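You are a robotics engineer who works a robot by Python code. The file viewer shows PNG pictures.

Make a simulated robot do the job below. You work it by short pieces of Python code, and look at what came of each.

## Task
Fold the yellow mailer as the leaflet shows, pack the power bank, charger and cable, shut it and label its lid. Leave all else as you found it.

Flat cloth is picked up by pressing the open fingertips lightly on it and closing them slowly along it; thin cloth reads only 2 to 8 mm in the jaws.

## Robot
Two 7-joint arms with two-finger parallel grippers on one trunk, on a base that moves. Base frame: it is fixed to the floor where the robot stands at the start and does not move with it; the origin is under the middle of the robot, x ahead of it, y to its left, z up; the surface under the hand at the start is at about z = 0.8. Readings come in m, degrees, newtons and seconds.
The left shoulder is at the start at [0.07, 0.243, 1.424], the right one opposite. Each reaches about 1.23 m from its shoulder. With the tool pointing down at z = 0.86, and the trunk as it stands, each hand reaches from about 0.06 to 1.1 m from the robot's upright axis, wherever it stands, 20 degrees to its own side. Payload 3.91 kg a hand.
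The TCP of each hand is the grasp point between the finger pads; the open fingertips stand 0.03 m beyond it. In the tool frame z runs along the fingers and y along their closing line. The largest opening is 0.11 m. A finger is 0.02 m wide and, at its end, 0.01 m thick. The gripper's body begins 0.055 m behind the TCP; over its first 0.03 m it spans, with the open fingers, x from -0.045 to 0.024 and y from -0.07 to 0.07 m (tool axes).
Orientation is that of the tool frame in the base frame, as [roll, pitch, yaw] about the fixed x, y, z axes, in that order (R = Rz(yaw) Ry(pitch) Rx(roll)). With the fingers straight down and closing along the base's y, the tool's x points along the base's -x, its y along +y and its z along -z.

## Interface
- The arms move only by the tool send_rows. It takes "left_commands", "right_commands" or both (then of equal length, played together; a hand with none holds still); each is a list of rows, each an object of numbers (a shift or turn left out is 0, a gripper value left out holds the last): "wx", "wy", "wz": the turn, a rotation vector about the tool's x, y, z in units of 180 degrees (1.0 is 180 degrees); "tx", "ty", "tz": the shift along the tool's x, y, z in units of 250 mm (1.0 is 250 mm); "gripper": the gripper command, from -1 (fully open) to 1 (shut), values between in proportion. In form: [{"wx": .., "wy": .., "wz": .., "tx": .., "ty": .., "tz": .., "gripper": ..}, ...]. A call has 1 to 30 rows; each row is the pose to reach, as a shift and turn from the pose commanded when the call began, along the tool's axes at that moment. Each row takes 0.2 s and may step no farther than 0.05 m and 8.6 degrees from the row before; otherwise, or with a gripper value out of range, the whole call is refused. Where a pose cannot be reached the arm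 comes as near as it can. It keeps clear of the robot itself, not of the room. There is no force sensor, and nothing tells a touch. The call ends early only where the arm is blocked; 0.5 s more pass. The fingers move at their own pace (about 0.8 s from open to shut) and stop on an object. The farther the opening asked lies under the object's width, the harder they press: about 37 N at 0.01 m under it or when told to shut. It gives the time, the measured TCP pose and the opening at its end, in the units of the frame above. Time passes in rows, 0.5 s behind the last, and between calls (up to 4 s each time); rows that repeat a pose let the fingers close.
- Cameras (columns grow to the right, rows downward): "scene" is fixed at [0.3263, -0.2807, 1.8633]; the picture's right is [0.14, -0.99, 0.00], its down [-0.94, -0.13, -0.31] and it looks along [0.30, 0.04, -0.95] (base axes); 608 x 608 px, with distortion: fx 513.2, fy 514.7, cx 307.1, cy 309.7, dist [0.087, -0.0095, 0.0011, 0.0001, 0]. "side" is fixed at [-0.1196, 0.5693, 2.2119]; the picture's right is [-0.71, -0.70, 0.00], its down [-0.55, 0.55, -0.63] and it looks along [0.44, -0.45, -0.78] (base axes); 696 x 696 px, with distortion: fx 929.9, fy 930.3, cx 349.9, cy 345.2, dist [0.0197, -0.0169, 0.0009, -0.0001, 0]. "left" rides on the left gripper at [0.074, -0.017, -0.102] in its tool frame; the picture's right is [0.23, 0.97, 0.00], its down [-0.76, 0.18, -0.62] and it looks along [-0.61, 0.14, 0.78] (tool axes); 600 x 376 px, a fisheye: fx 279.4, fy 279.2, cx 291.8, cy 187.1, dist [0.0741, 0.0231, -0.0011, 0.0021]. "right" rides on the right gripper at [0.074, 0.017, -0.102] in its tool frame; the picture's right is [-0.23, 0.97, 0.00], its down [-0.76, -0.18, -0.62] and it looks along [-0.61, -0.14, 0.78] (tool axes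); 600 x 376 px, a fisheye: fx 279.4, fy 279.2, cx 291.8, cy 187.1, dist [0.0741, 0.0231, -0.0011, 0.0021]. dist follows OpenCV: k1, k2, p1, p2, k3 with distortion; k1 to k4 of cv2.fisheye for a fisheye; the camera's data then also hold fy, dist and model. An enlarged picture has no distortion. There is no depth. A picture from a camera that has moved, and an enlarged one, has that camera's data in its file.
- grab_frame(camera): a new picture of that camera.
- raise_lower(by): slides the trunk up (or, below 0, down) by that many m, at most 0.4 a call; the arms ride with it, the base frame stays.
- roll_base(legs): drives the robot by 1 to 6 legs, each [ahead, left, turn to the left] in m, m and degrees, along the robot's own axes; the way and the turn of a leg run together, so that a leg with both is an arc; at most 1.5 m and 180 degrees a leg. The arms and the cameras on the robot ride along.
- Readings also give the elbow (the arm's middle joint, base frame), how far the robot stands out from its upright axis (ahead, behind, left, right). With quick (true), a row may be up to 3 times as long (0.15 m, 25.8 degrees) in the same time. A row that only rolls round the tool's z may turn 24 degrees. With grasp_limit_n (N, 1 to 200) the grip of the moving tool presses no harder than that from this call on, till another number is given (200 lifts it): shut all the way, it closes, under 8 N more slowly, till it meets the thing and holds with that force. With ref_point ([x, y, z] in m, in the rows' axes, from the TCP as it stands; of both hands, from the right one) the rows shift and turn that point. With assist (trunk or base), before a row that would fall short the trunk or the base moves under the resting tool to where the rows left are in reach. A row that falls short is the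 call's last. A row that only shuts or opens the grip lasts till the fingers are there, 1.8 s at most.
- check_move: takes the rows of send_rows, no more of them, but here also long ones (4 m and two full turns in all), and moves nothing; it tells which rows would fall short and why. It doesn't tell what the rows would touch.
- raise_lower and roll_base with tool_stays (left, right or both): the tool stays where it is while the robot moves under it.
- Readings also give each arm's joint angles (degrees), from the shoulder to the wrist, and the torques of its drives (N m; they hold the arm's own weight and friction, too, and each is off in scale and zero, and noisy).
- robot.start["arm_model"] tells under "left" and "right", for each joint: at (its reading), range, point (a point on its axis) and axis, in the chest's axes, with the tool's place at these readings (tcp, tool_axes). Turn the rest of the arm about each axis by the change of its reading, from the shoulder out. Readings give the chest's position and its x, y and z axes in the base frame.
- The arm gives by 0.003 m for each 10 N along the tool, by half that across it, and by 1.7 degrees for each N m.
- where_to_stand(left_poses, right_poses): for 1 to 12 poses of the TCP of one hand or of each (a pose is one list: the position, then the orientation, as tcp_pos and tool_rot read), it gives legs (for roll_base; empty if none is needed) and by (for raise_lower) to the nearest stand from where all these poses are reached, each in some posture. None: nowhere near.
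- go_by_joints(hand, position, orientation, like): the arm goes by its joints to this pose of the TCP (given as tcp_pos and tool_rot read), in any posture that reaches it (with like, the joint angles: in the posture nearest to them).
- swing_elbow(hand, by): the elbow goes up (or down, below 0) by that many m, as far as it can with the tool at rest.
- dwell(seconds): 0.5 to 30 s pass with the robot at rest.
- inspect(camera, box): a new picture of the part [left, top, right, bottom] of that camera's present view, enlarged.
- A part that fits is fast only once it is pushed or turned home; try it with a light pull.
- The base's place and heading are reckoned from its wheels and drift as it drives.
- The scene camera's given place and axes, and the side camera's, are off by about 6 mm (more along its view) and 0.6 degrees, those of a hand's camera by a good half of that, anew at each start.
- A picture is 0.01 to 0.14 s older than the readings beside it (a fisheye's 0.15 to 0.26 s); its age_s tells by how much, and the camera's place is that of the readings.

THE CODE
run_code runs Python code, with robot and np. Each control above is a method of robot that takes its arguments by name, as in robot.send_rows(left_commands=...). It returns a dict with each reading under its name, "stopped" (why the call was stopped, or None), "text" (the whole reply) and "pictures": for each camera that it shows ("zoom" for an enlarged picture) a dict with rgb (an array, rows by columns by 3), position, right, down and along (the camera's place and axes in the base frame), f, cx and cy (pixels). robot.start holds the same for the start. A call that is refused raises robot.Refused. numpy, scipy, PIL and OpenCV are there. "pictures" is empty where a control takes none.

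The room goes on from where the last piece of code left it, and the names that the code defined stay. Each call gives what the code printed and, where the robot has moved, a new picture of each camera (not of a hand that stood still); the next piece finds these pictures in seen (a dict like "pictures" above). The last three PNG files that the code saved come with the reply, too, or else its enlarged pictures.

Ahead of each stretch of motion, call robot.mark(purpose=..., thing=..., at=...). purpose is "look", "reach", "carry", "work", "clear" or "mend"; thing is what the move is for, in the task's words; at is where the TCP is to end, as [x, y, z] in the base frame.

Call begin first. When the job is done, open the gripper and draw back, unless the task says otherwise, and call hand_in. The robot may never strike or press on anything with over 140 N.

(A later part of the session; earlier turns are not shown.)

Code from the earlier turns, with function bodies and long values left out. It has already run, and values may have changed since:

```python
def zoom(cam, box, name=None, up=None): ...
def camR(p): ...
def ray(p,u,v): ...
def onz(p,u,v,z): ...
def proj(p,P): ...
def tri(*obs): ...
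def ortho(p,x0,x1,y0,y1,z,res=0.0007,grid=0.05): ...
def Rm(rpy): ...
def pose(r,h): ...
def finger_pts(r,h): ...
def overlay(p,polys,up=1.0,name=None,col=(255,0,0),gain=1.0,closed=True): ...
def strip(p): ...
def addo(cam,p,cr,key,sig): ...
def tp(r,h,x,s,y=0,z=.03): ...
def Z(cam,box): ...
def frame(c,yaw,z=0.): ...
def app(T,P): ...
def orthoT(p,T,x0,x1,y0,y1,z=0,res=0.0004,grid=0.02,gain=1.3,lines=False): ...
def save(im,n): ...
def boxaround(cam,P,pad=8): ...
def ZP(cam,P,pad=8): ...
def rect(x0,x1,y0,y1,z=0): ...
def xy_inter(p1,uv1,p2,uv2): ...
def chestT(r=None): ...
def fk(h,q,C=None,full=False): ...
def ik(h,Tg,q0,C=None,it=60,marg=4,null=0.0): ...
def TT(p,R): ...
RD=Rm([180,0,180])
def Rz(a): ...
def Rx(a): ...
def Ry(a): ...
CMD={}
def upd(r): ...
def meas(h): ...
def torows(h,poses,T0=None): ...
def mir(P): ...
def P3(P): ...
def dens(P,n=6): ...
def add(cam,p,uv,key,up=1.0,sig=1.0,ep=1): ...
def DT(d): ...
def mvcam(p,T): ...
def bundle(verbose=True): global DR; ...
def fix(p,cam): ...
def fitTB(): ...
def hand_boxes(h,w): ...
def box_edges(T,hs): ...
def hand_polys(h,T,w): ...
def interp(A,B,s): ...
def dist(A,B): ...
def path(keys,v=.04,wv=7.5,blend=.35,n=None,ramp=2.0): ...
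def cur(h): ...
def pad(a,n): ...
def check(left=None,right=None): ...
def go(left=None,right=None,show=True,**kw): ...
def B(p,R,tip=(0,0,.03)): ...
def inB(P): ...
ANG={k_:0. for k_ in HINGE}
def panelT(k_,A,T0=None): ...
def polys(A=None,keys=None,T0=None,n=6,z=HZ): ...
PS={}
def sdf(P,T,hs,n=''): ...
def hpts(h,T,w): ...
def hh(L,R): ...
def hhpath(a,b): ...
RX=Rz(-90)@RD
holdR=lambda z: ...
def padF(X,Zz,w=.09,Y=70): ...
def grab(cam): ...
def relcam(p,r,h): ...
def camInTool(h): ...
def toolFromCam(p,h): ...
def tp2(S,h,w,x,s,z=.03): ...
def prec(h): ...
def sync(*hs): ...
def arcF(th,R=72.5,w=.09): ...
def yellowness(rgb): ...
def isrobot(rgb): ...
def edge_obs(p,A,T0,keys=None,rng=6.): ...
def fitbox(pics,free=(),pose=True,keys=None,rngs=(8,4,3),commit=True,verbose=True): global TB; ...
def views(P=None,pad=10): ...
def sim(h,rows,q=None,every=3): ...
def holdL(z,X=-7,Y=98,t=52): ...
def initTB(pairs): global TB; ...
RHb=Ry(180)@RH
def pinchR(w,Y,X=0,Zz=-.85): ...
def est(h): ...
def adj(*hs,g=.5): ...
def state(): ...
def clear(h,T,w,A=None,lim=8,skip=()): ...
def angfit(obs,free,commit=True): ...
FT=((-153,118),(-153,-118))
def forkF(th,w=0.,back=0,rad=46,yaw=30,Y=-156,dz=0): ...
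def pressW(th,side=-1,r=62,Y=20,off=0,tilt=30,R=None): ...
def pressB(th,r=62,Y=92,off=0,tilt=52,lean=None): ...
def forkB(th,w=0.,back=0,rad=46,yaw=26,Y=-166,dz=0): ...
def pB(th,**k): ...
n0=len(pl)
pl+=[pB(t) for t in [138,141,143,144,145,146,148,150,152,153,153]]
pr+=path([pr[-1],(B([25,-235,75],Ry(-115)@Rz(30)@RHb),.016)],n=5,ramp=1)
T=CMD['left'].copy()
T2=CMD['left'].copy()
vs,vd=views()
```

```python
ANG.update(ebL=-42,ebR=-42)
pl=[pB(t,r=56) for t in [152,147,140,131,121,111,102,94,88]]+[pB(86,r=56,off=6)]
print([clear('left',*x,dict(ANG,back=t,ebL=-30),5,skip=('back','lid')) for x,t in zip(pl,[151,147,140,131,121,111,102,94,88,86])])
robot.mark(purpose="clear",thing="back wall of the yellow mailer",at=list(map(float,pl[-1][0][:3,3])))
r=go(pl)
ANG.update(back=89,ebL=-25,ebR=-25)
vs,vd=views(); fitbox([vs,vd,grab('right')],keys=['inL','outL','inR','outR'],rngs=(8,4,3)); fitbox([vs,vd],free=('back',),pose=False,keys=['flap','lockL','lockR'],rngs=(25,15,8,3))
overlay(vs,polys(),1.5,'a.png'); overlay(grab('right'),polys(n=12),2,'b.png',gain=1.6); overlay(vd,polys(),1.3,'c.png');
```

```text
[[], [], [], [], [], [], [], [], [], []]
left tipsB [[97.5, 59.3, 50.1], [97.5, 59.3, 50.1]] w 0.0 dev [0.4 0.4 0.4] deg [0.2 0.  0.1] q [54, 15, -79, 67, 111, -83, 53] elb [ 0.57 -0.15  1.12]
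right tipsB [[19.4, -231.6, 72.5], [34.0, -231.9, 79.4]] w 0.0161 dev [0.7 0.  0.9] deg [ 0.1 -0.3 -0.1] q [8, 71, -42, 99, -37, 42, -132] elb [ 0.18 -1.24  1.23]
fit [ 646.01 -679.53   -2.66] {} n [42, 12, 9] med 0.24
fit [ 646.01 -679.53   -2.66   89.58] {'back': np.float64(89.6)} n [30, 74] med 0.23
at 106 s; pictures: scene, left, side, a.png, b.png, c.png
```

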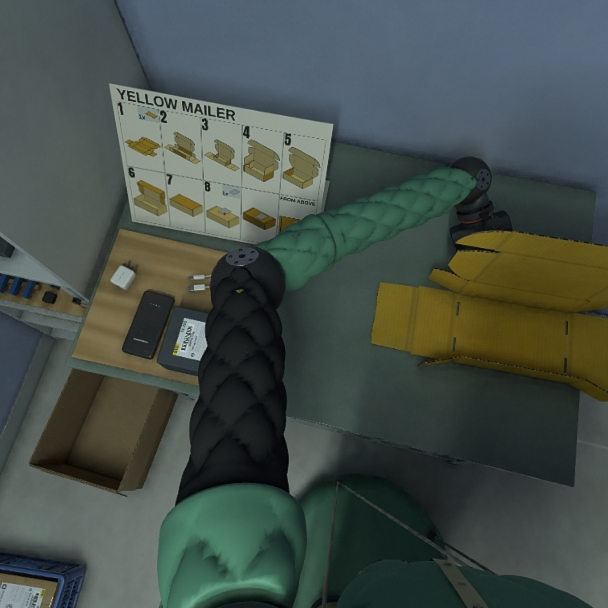

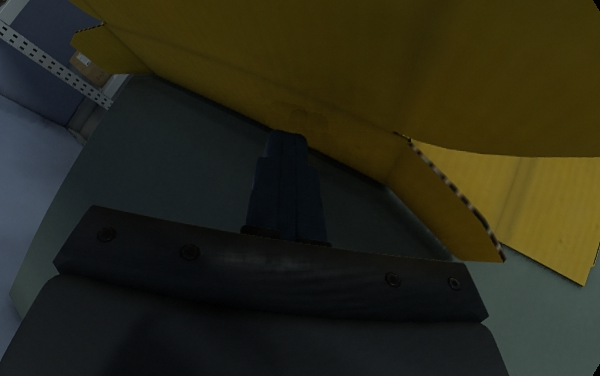

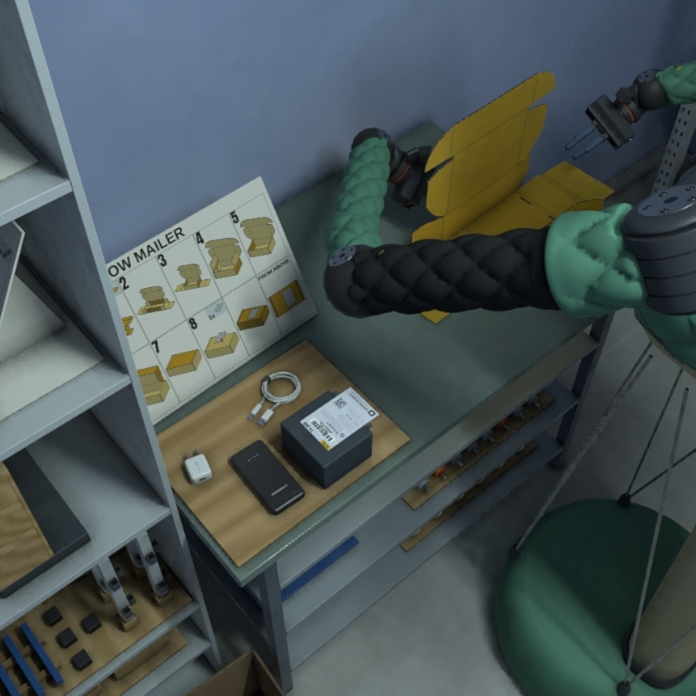

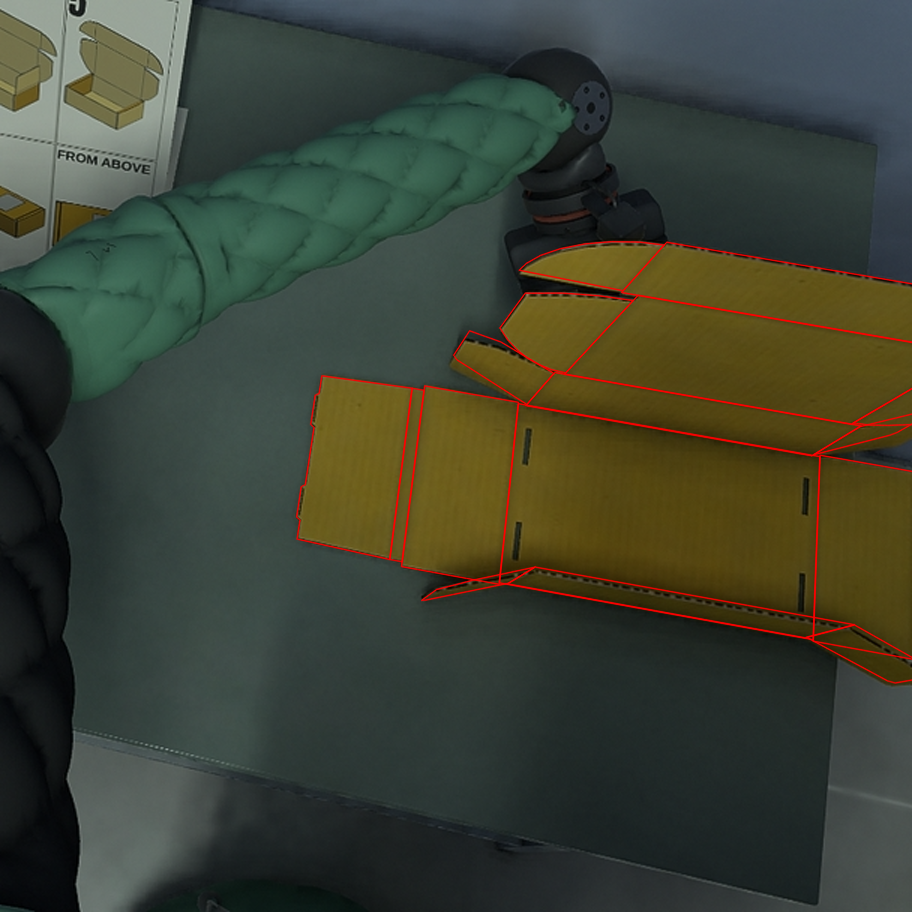

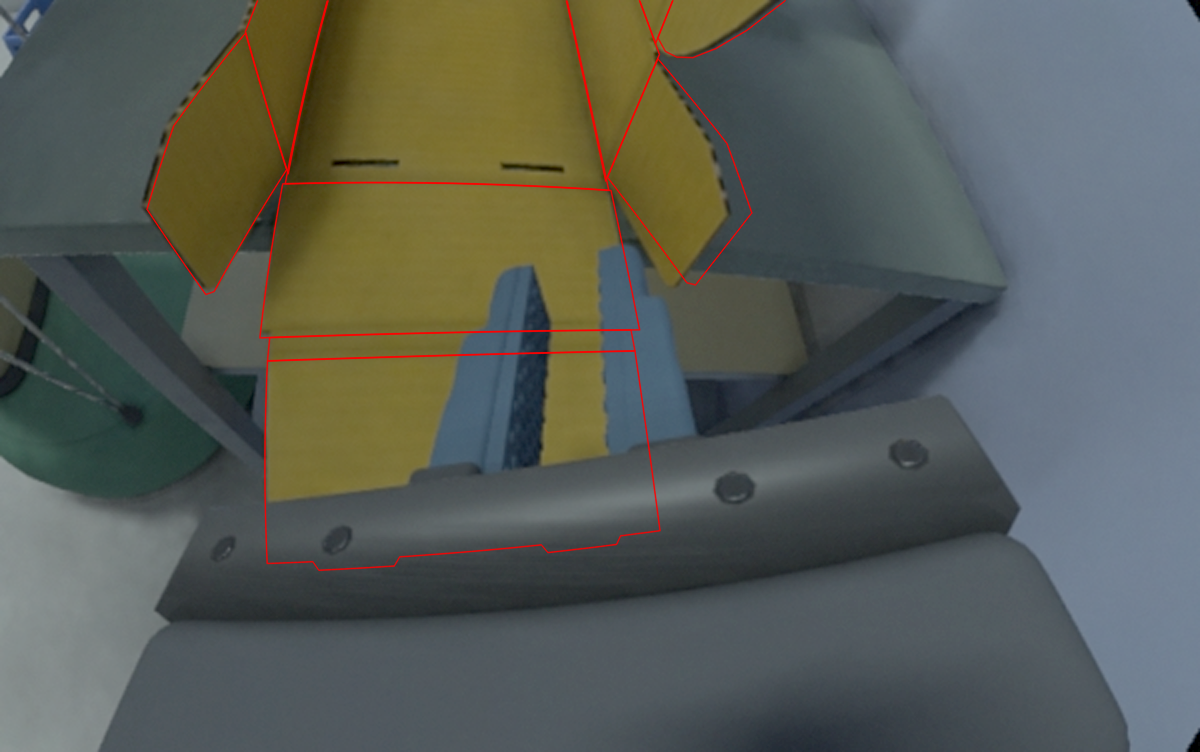

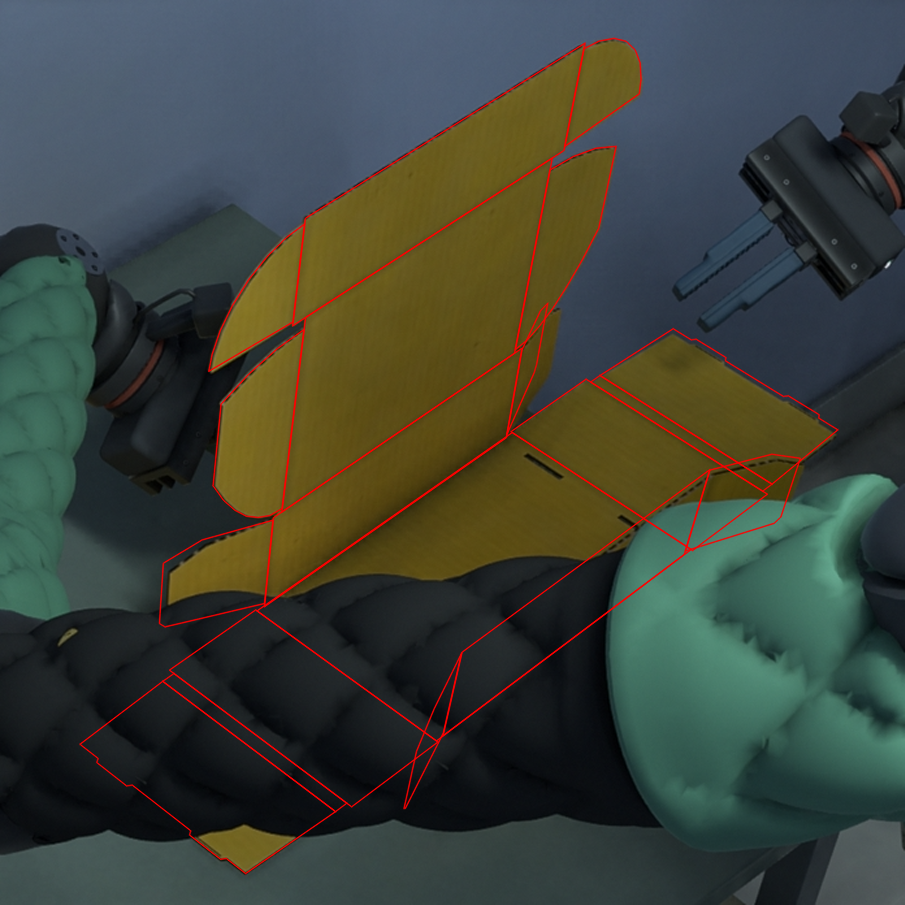

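```python
ANG.update(back=88.8,lid=1,ebL=-19,ebR=-19)
adj('left','right')
def pen(h,T,w,k_,A):
    P=app(panelT(k_,A),PS[k_]); return min(sdf(P,T@Bx,hs,n).min() for n,Bx,hs in hand_boxes(h,w))*1000-1.25
def dense(rows,start,k=3):
    out=[];prev=start
    for x in rows:
        out+=[(interp(prev[0],x[0],s),prev[1]*(1-s)+x[1]*s) for s in np.linspace(0,1,k+1)[1:]]; prev=x
    return out
def pushsim(h,rows,k_,start=None,A=None,lim=6,keep=.59,k=3):
    A=dict(ANG if A is None else A); rest=A[k_]; D=dense(rows,start or cur(h),k)
    for i,(T,w) in enumerate(D):
        while A[k_]>rest and pen(h,T,w,k_,dict(A,**{k_:A[k_]-1}))>=-.3: A[k_]-=1
        n=0
        while pen(h,T,w,k_,A)<-.3 and n<40: A[k_]+=1;n+=1
        if A[k_]>rest+3: rest=max(rest,keep*A[k_])
        if i%k==k-1: print(i//k,np.round(inB(app(T,[0,0,.03]))),round(A[k_]),clear(h,T,w,A,lim))
    A[k_]=rest; return A
def earP(phi,sx,sy,tilt,lean,r=52,d=12,Zz=17):
    "closed fingertips on an ear; sx +1 back, -1 front; sy +1 left, -1 right"
    p=np.radians(phi); e=np.array([-sx*np.sin(p),sy*np.cos(p)]); n=np.array([sx*np.cos(p),sy*np.sin(p)])
    c=np.array([sx*76.8,sy*118])+r*e+d*n
    return (B([c[0],c[1],Zz],Ry(lean)@Rx(-sy*tilt)@RD),0.)
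def ebLP(phi): return earP(phi,1,1,np.interp(phi,[0,90,150],[55,48,35]),np.interp(phi,[-30,30,150],[10,0,-15]))
holdRR=lambda z,Y=-100:(B([0,Y,z],Rx(35)@RX,(-.009,0,.03)),.08)
pr=path([cur('right'),holdRR(45,-135),holdRR(8),holdRR(-5)],v=.03)
pl=path([cur('left'),(B([130,130,45],Ry(38)@Rx(-45)@RD),0.),(B([128,160,25],Ry(18)@Rx(-55)@RD),0.),ebLP(-27)])
pl+=[ebLP(t) for t in [-15,5,25,45,65,85,105,122,135,143,146]]
print([clear('right',*x,lim=8) for x in pr],hhpath(pl,pr))
A=pushsim('left',pl,'ebL')
```

```text
[[], [], [], [], [], [], [], ['base/tip-1 1.5'], ['base/tip+1 -4.0']] [286, 292, 300, 298, 287, 272, 258, 245, 244, 248, 252, 249, 242, 230, 213, 195, 179, 167, 161, 159]
0 [103.  67.  49.] -19 []
1 [112.  88.  48.] -19 []
2 [123. 114.  46.] -19 []
3 [129. 133.  41.] -19 []
4 [129. 144.  35.] -19 []
5 [128. 153.  29.] -19 []
6 [124. 159.  23.] -19 []
7 [114. 159.  19.] -19 ['ebL/fin+1 2.8']
8 [111. 159.  17.] -18 ['ebL/fin+1 0.7']
9 [102. 165.  17.] -11 ['ebL/fin+1 0.3']
10 [ 84. 171.  17.] 5 ['ebL/tip-1 0.4']
11 [ 66. 170.  17.] 26 ['ebL/tip-1 0.1']
12 [ 49. 163.  17.] 45 ['ebL/tip-1 -0.3']
13 [ 35. 151.  17.] 64 ['ebL/tip-1 -0.1']
14 [ 26. 134.  17.] 82 ['ebL/tip-1 0.3']
15 [ 23. 116.  17.] 101 ['ebL/tip-1 -0.1']
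16 [ 26. 101.  17.] 120 ['ebL/tip-1 -0.1']
17 [32. 90. 17.] 135 ['ebL/tip-1 0.2']
18 [36. 84. 17.] 142 ['ebL/tip-1 0.2']
19 [38. 82. 17.] 145 ['ebL/tip-1 0.3']
at 106 s; pictures: none, as the robot has not moved
```

```python
pl=path([cur('left'),(B([130,130,45],Ry(38)@Rx(-45)@RD),0.),(B([128,160,25],Ry(18)@Rx(-55)@RD),0.),ebLP(-29)],n=10)
check(pl,pr)
robot.mark(purpose="reach",thing="back left ear of the yellow mailer",at=list(map(float,pl[-1][0][:3,3])))
r=go(pl,pr,show=False)
pl=[ebLP(t) for t in [-18,2,24,46,68,90,110,126,138,145,148]]
robot.mark(purpose="work",thing="back left ear of the yellow mailer",at=list(map(float,pl[-1][0][:3,3])))
r=go(pl)
ANG['ebL']=146
def boxviews(keys=('base','front','back','efL','efR','ebL','ebR'),pad=10):
    P=np.concatenate(polys(keys=keys)); return ZP('scene',P,pad),ZP('side',P,pad)
vs,vd=boxviews(); overlay(vs,polys(),1.5,'a.png',gain=1.3); overlay(grab('right'),polys(n=12),2,'b.png',gain=1.8); overlay(grab('left'),polys(n=12),2,'c.png',gain=1.8);
```

```text
check: every row is in reach
left tipsB [[38.3, 80.1, 16.3], [38.3, 80.1, 16.3]] w 0.0 dev [-0.7 -0.  -0.8] deg [-0.3  0.1  0.1] q [39, 30, -76, 104, 48, -48, 61] elb [ 0.44 -0.01  1.05]
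right tipsB [[-40.9, -94.6, 5.3], [39.4, -94.6, 5.3]] w 0.0803 dev [-0.7 -2.1  5.1] deg [ 0.3 -0.   0. ] q [31, 63, -67, 107, -92, 46, -60] elb [ 0.28 -1.2   1.19]
at 112 s; pictures: scene, right, left, side, a.png, b.png, c.png
```

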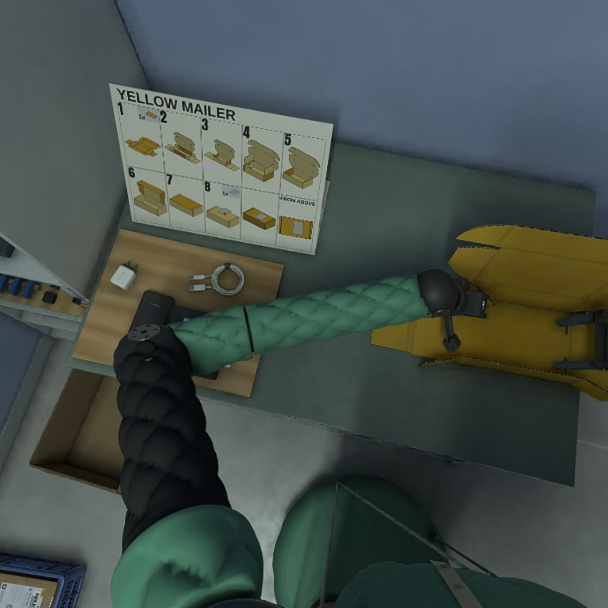

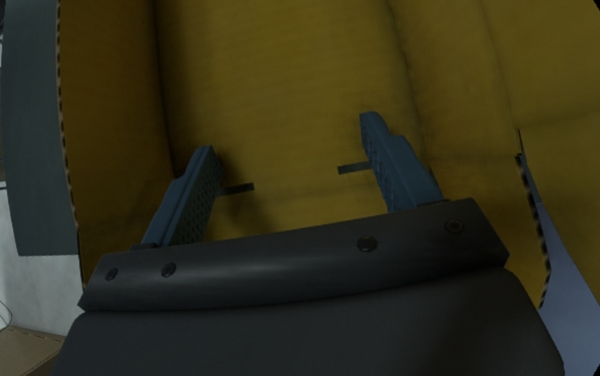

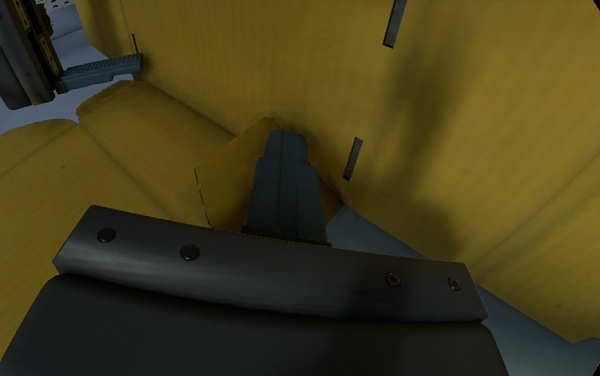

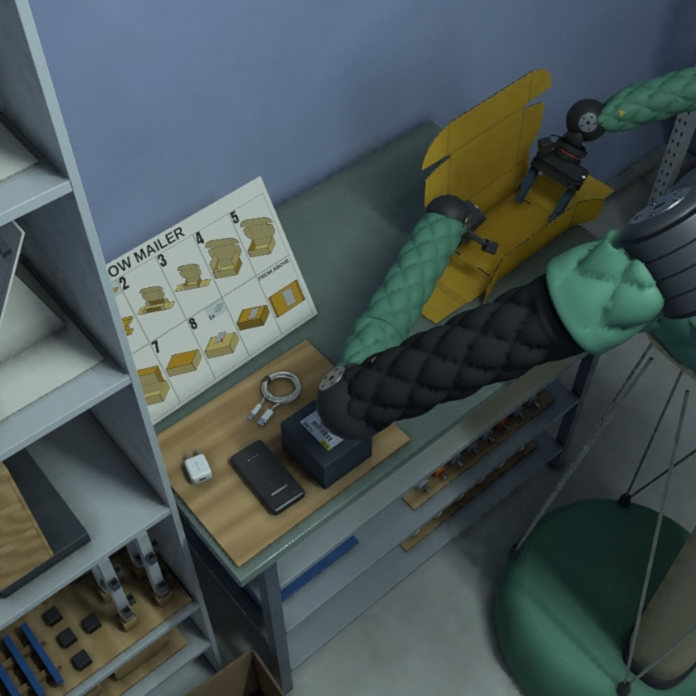

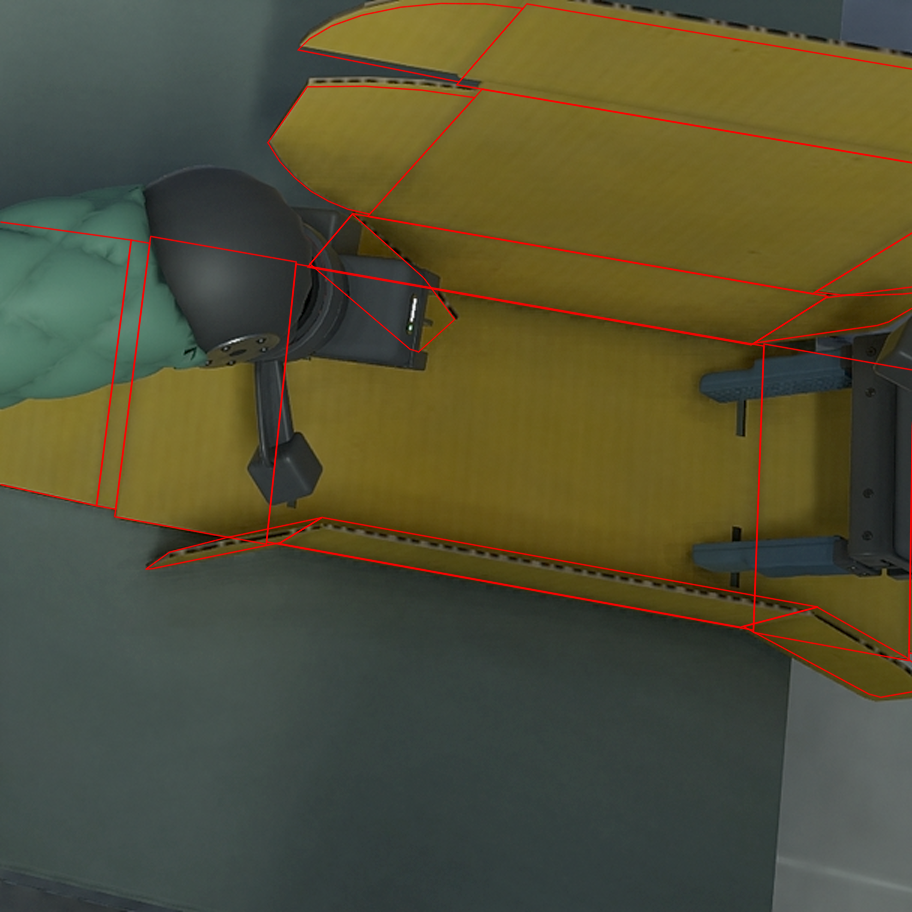

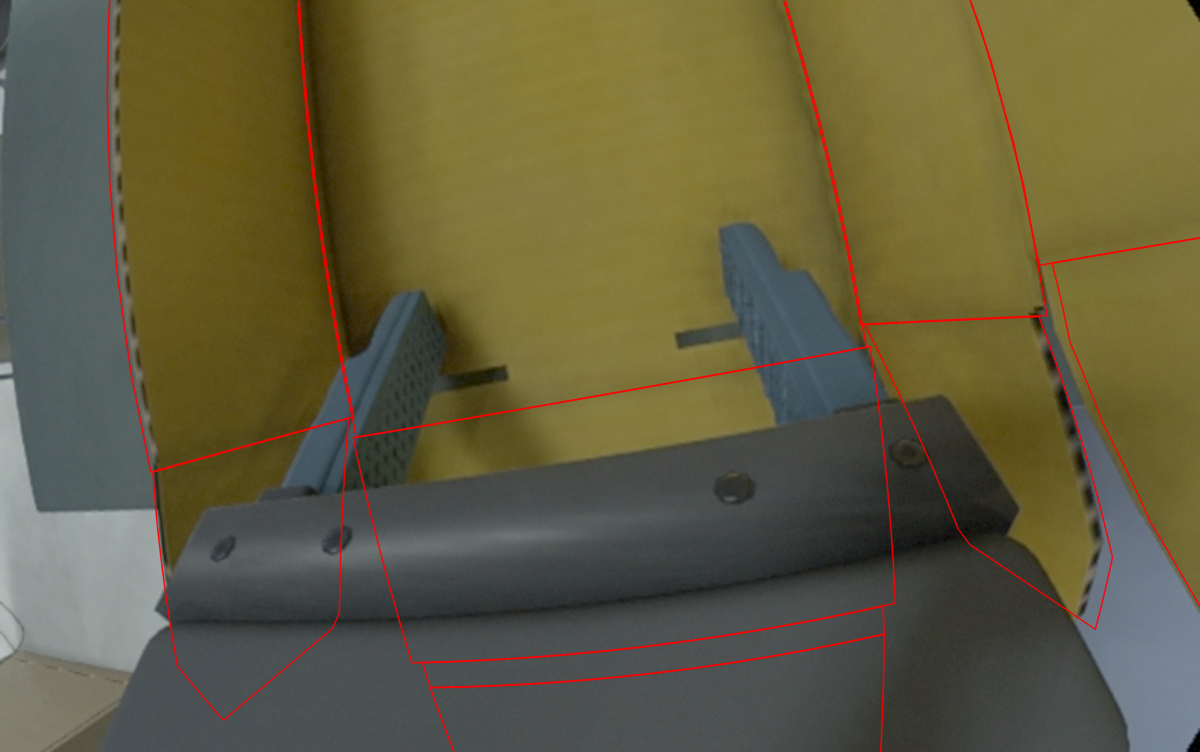

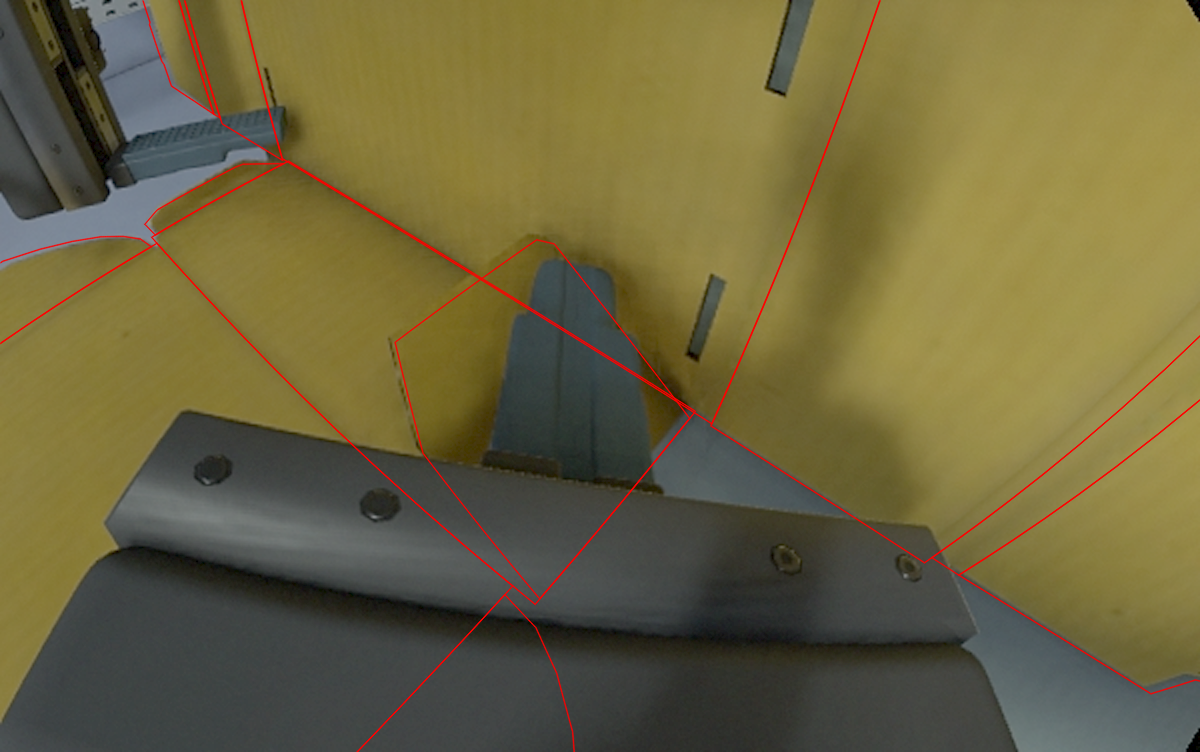

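```python
def efLP(phi): return earP(phi,-1,1,np.interp(phi,[0,150],[30,22]),0)
r=go([ebLP(150)],show=False)
upd(robot.dwell(seconds=5))
ANG['ebL']=88
pl=[ebLP(t) for t in[143,128,108]]+path([ebLP(108),(B([15,150,20],Ry(-5)@Rx(-42)@RD),0.),(B([-50,212,25],Rx(-35)@RD),0.),(B([-112,212,22],Rx(-30)@RD),0.),(B([-124,175,18],Rx(-30)@RD),0.),efLP(-30)],v=.035,ramp=1)
print([clear('left',*x,lim=5) for x in pl[3:]])
robot.mark(purpose="reach",thing="front left ear of the yellow mailer",at=list(map(float,pl[-1][0][:3,3])))
r=go(pl)
vs,vd=boxviews(); overlay(vs,polys(),1.5,'a.png',gain=1.3);
```

```text
[['ebL/tip-1 1.4'], [], [], [], [], [], ['efL/fin-1 4.4'], ['efL/fin+1 -3.9']]
left tipsB [[-114.1, 159.3, 16.5], [-114.1, 159.3, 16.5]] w 0.0 dev [-0.9  2.3 -0.5] deg [-0.1 -0.2 -0.1] q [36, 40, -79, 118, 52, -57, 69] elb [0.39 0.07 1.07]
right tipsB [[-40.7, -94.6, 5.3], [39.6, -94.6, 5.3]] w 0.0803 dev [-0.6 -2.1  5.1] deg [0.3 0.  0. ] q [31, 63, -67, 107, -92, 46, -61] elb [ 0.28 -1.2   1.19]
at 120 s; pictures: scene, left, side, a.png
```

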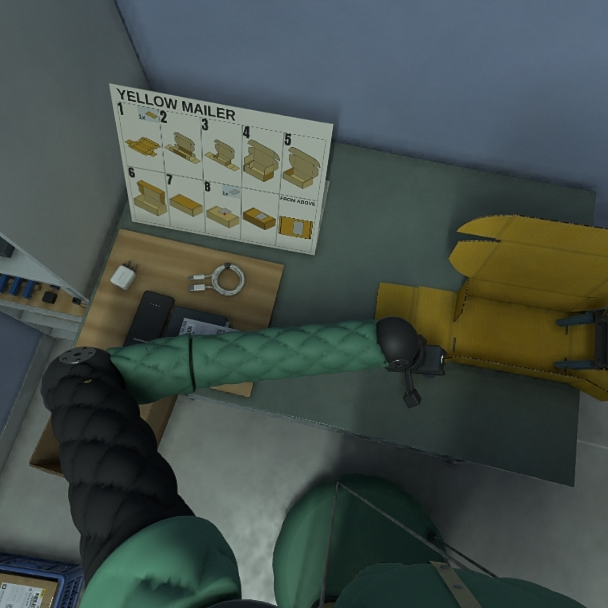

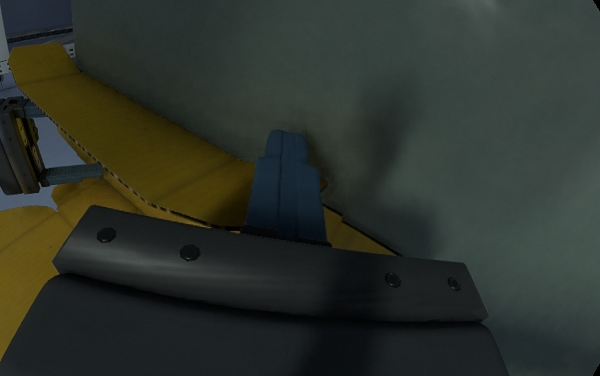

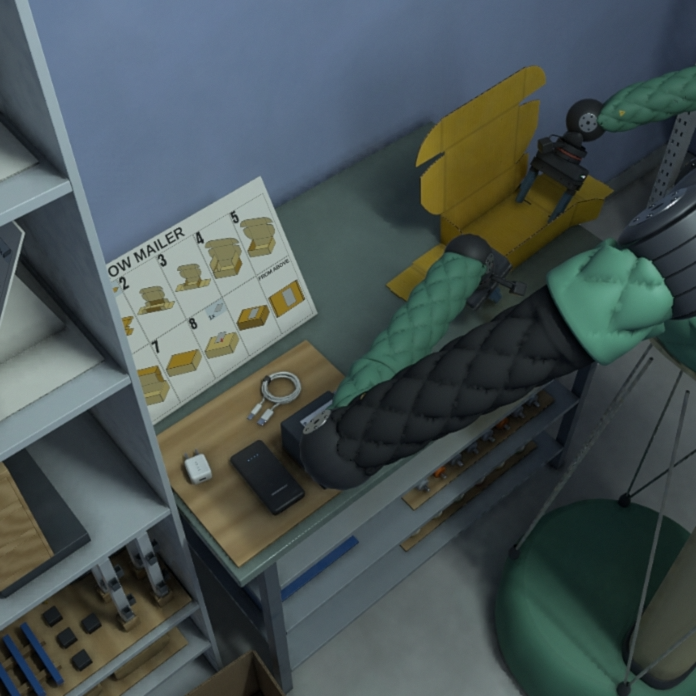

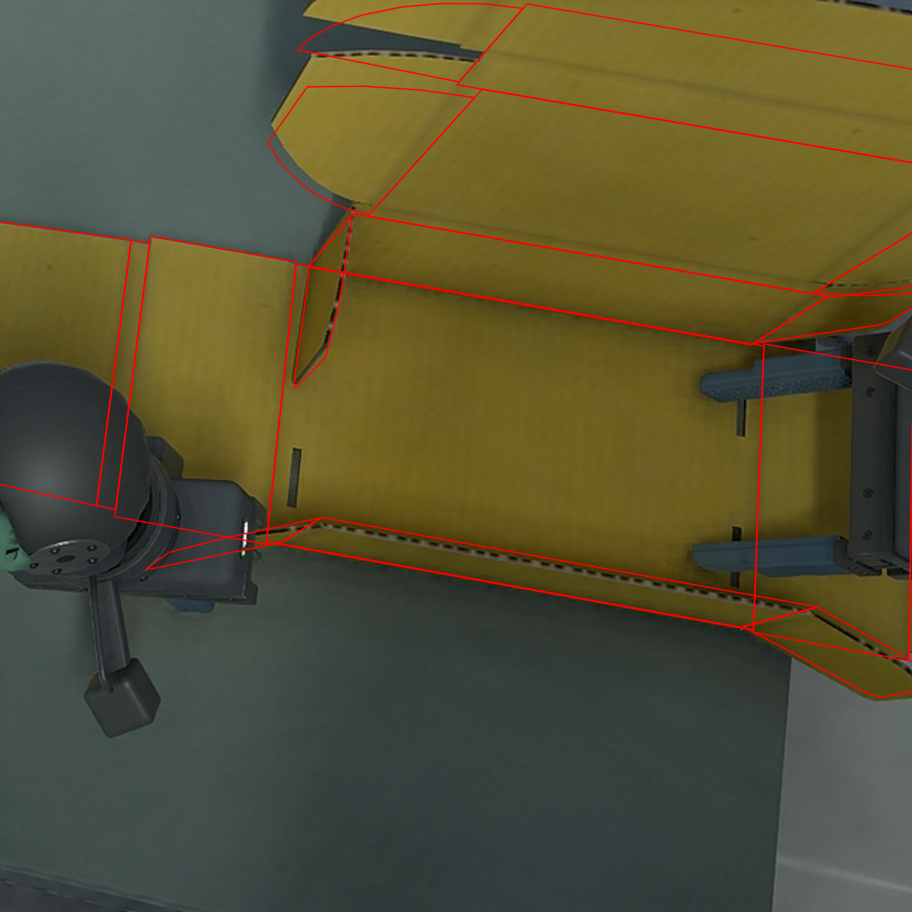

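```python
ANG.update(back=85,front=86)
angfit([(vs,1.5,'front',FT,(450,545)),(vs,1.5,'front',FT,(650,580)),(vs,1.5,'lockL',(317.5,192),(304,14)),(vs,1.5,'back',((154.5,118),(154.5,-118)),(354,204)),(vs,1.5,'dustL',(284.5,178.5),(310,55))],['front','back','lid'])
adj('left')
def efLP(phi): return earP(phi,-1,1,np.interp(phi,[0,150],[30,22]),0,Zz=np.interp(phi,[0,90],[15,11]))
pl=[efLP(t) for t in [-18,2,24,46,68,90,110,127,140,148,151]]
robot.mark(purpose="work",thing="front left ear of the yellow mailer",at=list(map(float,pl[-1][0][:3,3])))
r=go(pl,show=False)
v0=grab('left')
upd(robot.dwell(seconds=5))
ANG['efL']=88
pl=[efLP(t) for t in[144,129,110]]+path([efLP(110),(B([-22,150,16],Rx(-28)@RD),0.),(B([-15,175,35],Rx(-32)@RD),0.)],v=.03,ramp=1)
robot.mark(purpose="clear",thing="front left ear of the yellow mailer",at=list(map(float,pl[-1][0][:3,3])))
r=go(pl)
vs,vd=boxviews(); overlay(vs,polys(),1.5,'a.png',gain=1.3); overlay(v0,polys(dict(ANG,efL=149),n=12),2,'b.png',gain=1.5); overlay(grab('left'),polys(n=12),2,'c.png',gain=1.5);
```

```text
{'front': 86.7, 'back': 85.2, 'lid': 0.2} res [ 0.4 -0.4 -1.9 -0.6  0.1 -0.2  0.6]
left tipsB [[-15.9, 173.9, 35.5], [-15.9, 173.9, 35.5]] w 0.0 dev [-0.8 -1.1  0.5] deg [0.  0.2 0. ] q [41, 39, -76, 110, 64, -56, 60] elb [0.43 0.06 1.1 ]
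right tipsB [[-40.4, -94.5, 5.3], [39.9, -94.7, 5.3]] w 0.0803 dev [-0.3 -2.1  5.1] deg [ 0.3 -0.  -0.2] q [31, 63, -67, 107, -92, 46, -60] elb [ 0.28 -1.2   1.19]
at 129 s; pictures: scene, left, side, a.png, b.png, c.png
```

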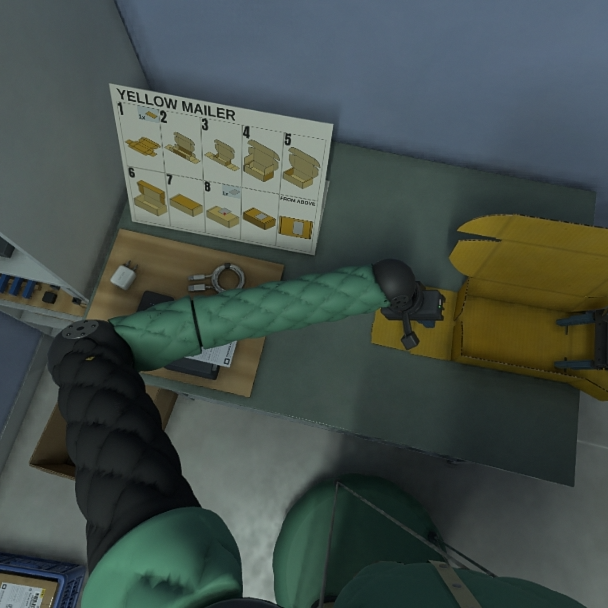

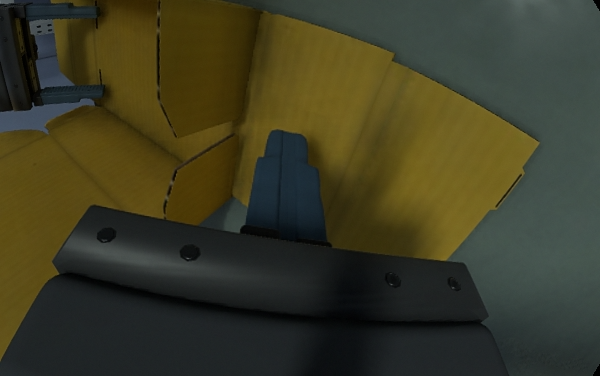

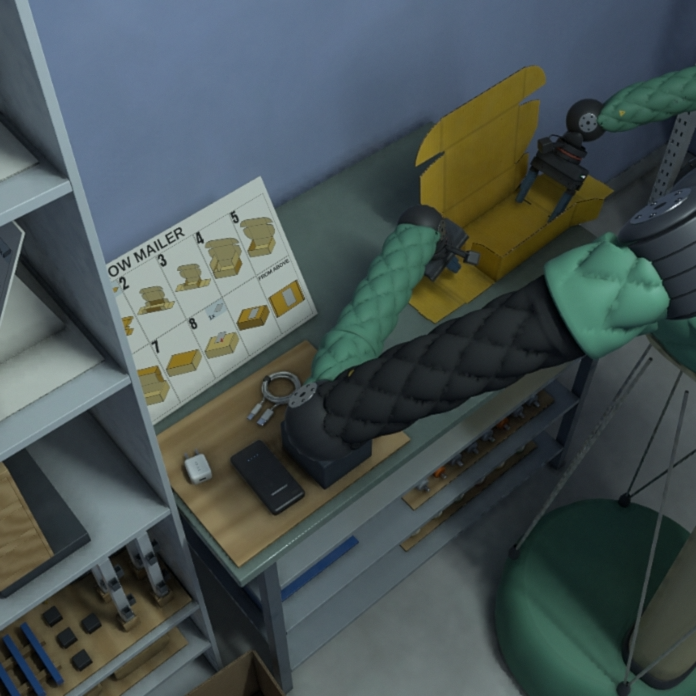

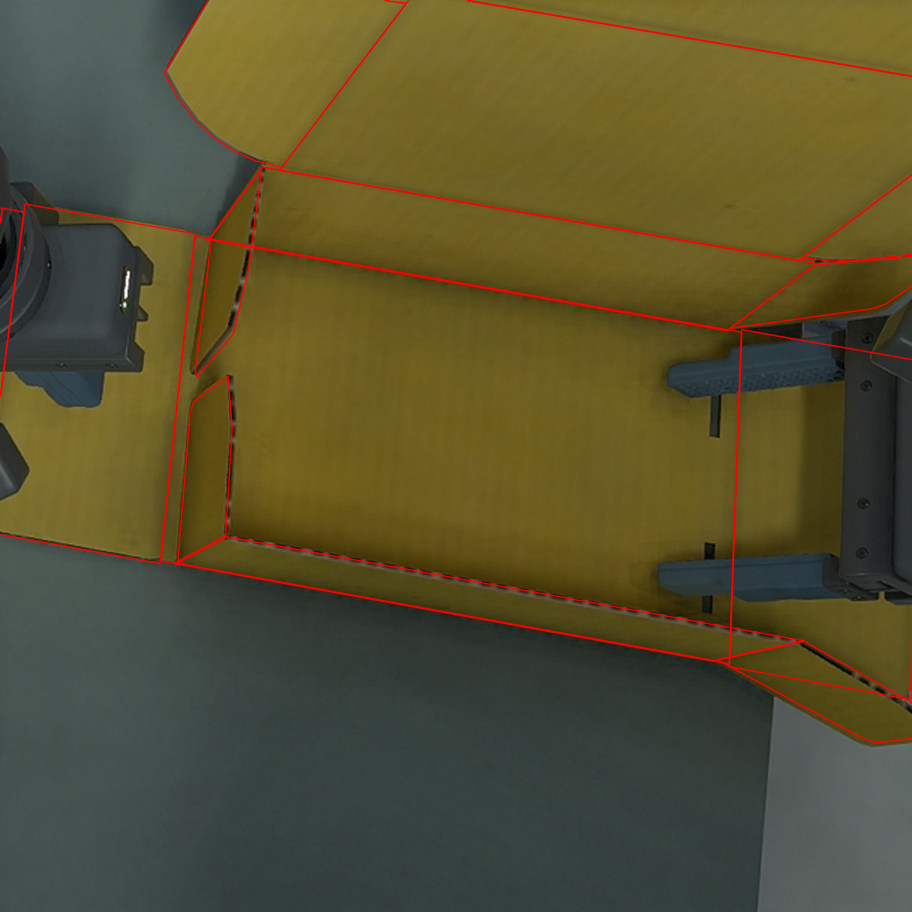

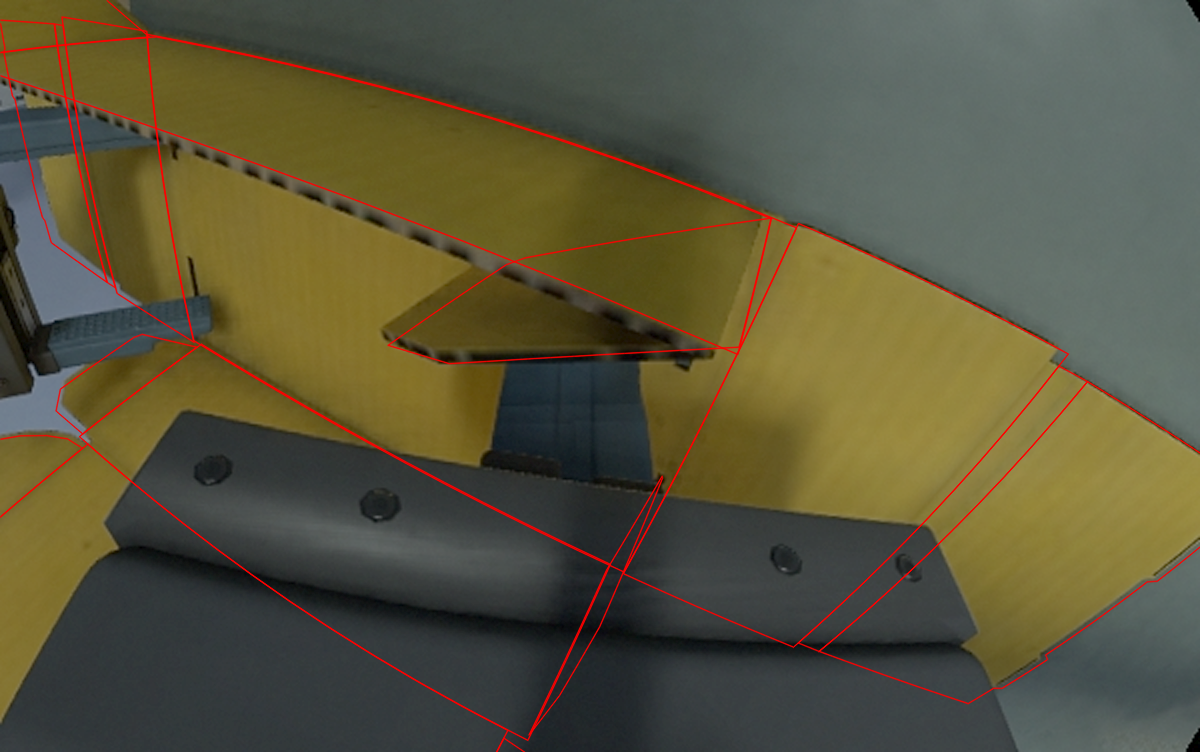

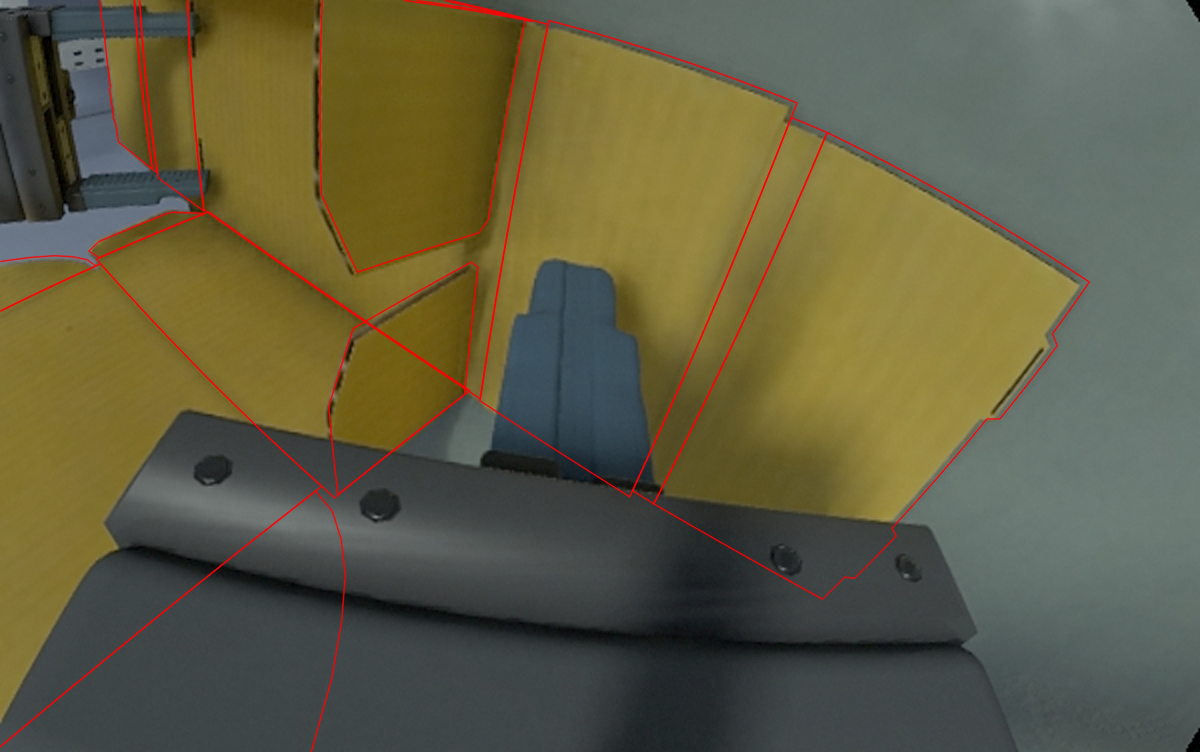

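```python
adj('left')
def earR(phi,sx,tilt,lean,r=52,d=12,Zz=13):
    p=np.radians(phi); e=np.array([-sx*np.sin(p),-np.cos(p)]); n=np.array([sx*np.cos(p),-np.sin(p)])
    c=np.array([sx*76.8,-118])+r*e+d*n
    return (B([c[0],c[1],Zz],Ry(lean)@Rx(tilt)@RX),0.)
def ebRP(phi): return earR(phi,1,np.interp(phi,[0,90,150],[58,50,35]),np.interp(phi,[-30,30,150],[12,0,-22]),Zz=np.interp(phi,[0,150],[15,12]))
def efRP(phi): return earR(phi,-1,np.interp(phi,[0,150],[25,15]),np.interp(phi,[0,150],[-8,0]),Zz=np.interp(phi,[0,90],[14,10]))
holdLL=lambda z,w=.07:(B([0,58,z],RD),w)
pl=path([cur('left'),(B([-10,165,105],Rx(-20)@RD),.02),(B([0,70,105],Rx(-3)@RD),.06),holdLL(40),holdLL(-6)])
pr=[cur('right')]*2+path([cur('right'),(B([0,-115,30],Rx(40)@RX),.04),(B([30,-205,35],Rx(55)@RX),0.),(B([115,-215,25],Ry(10)@Rx(58)@RX),0.),(B([126,-175,17],Ry(12)@Rx(58)@RX),0.),ebRP(-34)])
print([clear('left',*x,lim=6) for x in pl]); print([clear('right',*x,lim=6) for x in pr]); print(hhpath(pl,pr))
sw=[ebRP(t) for t in [-20,2,24,46,68,90,110,127,140,148,151]]
A=pushsim('right',sw,'ebR',start=pr[-1],k=2); print(hhpath([pl[-1]],sw))
tr=[ebRP(t) for t in[143,128,108]]+path([ebRP(108),(B([15,-150,20],Ry(-10)@Rx(42)@RX),0.),(B([-50,-214,25],Ry(-8)@Rx(32)@RX),0.),(B([-114,-214,22],Ry(-8)@Rx(25)@RX),0.),(B([-127,-175,16],Ry(-8)@Rx(25)@RX),0.),efRP(-35)],v=.035,ramp=1)
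print([clear('right',*x,A,lim=5) for x in tr[3:]])
sw2=[efRP(t) for t in [-20,2,24,46,68,90,110,127,140,148,151]]
A=pushsim('right',sw2,'efR',start=tr[-1],A=A,k=2); print(hhpath([pl[-1]],sw2))
q=sim('right',pr+sw+tr+sw2,every=8); check(pl,pr)
```

```text
[[], [], [], [], [], [], [], ['base/tip+1 3.8'], ['base/tip+1 -4.8']]
[['base/tip+1 -4.0'], ['base/tip+1 -4.0'], ['base/tip+1 2.6'], [], [], [], [], [], [], ['ebR/fin-1 2.8'], ['ebR/fin-1 -0.9']]
[252, 249, 232, 216, 205, 207, 215, 228, 217, 193, 184]
0 [ 106. -163.   15.] -9 ['ebR/fin-1 0.6']
1 [  87. -170.   15.] 6 ['ebR/fin-1 -0.1']
2 [  67. -170.   15.] 27 ['ebR/tip-1 0.5']
3 [  48. -163.   14.] 48 ['outR/tip-1 5.7', 'ebR/tip-1 0.3']
4 [  33. -149.   14.] 66 ['outR/tip-1 4.8', 'ebR/tip-1 0.1']
5 [  25. -130.   13.] 86 ['outR/tip-1 4.2', 'ebR/tip-1 -0.1']
6 [  24. -111.   13.] 107 ['base/tip-1 3.9', 'ebR/tip+1 -0.1']
7 [ 28. -96.  12.] 126 ['base/tip-1 3.4', 'ebR/tip+1 0.4']
8 [ 34. -86.  12.] 138 ['base/tip-1 3.2', 'ebR/tip+1 0.4']
9 [ 39. -80.  12.] 146 ['base/tip-1 3.0', 'ebR/tip+1 0.1']
10 [ 41. -78.  12.] 149 ['base/tip-1 3.5', 'ebR/tip+1 0.3']
[187, 186, 179, 167, 151, 132, 112, 97, 87, 82, 81]
[['ebR/tip+1 -0.1'], [], [], [], [], [], [], [], ['efR/fin+1 2.3']]
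0 [-106. -163.   14.] -11 ['efR/fin+1 0.2']
1 [ -87. -170.   14.] 6 ['efR/fin+1 0.3']
2 [ -67. -170.   13.] 27 ['efR/tip+1 -0.1']
3 [ -48. -163.   12.] 49 ['efR/tip+1 -0.2']
4 [ -33. -149.   11.] 69 ['efR/tip+1 0.3']
5 [ -25. -130.   10.] 89 ['efR/tip+1 -0.2']
6 [ -24. -111.   10.] 112 ['efR/tip-1 0.4']
7 [-28. -96.  10.] 129 ['efR/tip-1 -0.2']
8 [-34. -86.  10.] 142 ['efR/tip-1 -0.3']
9 [-39. -80.  10.] 151 ['efR/fin-1 0.1']
10 [-41. -78.  10.] 154 ['efR/fin-1 0.2']
[160, 165, 155, 139, 118, 94, 73, 57, 47, 40, 39]
0 [ 31.  61. -67. 105. -91.  46. -62.] 0.0 [ 0.2857 -1.1914  1.1876]
8 [ 33.  54. -58.  74. -51.  69. -92.] 0.0 [ 0.3294 -1.1528  1.1522]
16 [ 22.  63. -58.  99. -64.  39. -97.] 0.0 [ 0.2468 -1.202   1.1855]
24 [ 29.  65. -67. 103. -72.  32. -90.] 0.0 [ 0.2641 -1.207   1.2054]
32 [  28.   76.  -76.  121. -115.   35.  -45.] 0.0 [ 0.2095 -1.2494  1.2897]
40 [  37.   63.  -74.  113. -114.   54.  -41.] 0.0 [ 0.2986 -1.2002  1.2155]
44 [  38.   61.  -75.  115. -117.   60.  -35.] 0.0 [ 0.3143 -1.1861  1.1987]
check: every row is in reach
at 129 s; pictures: scene, side
```

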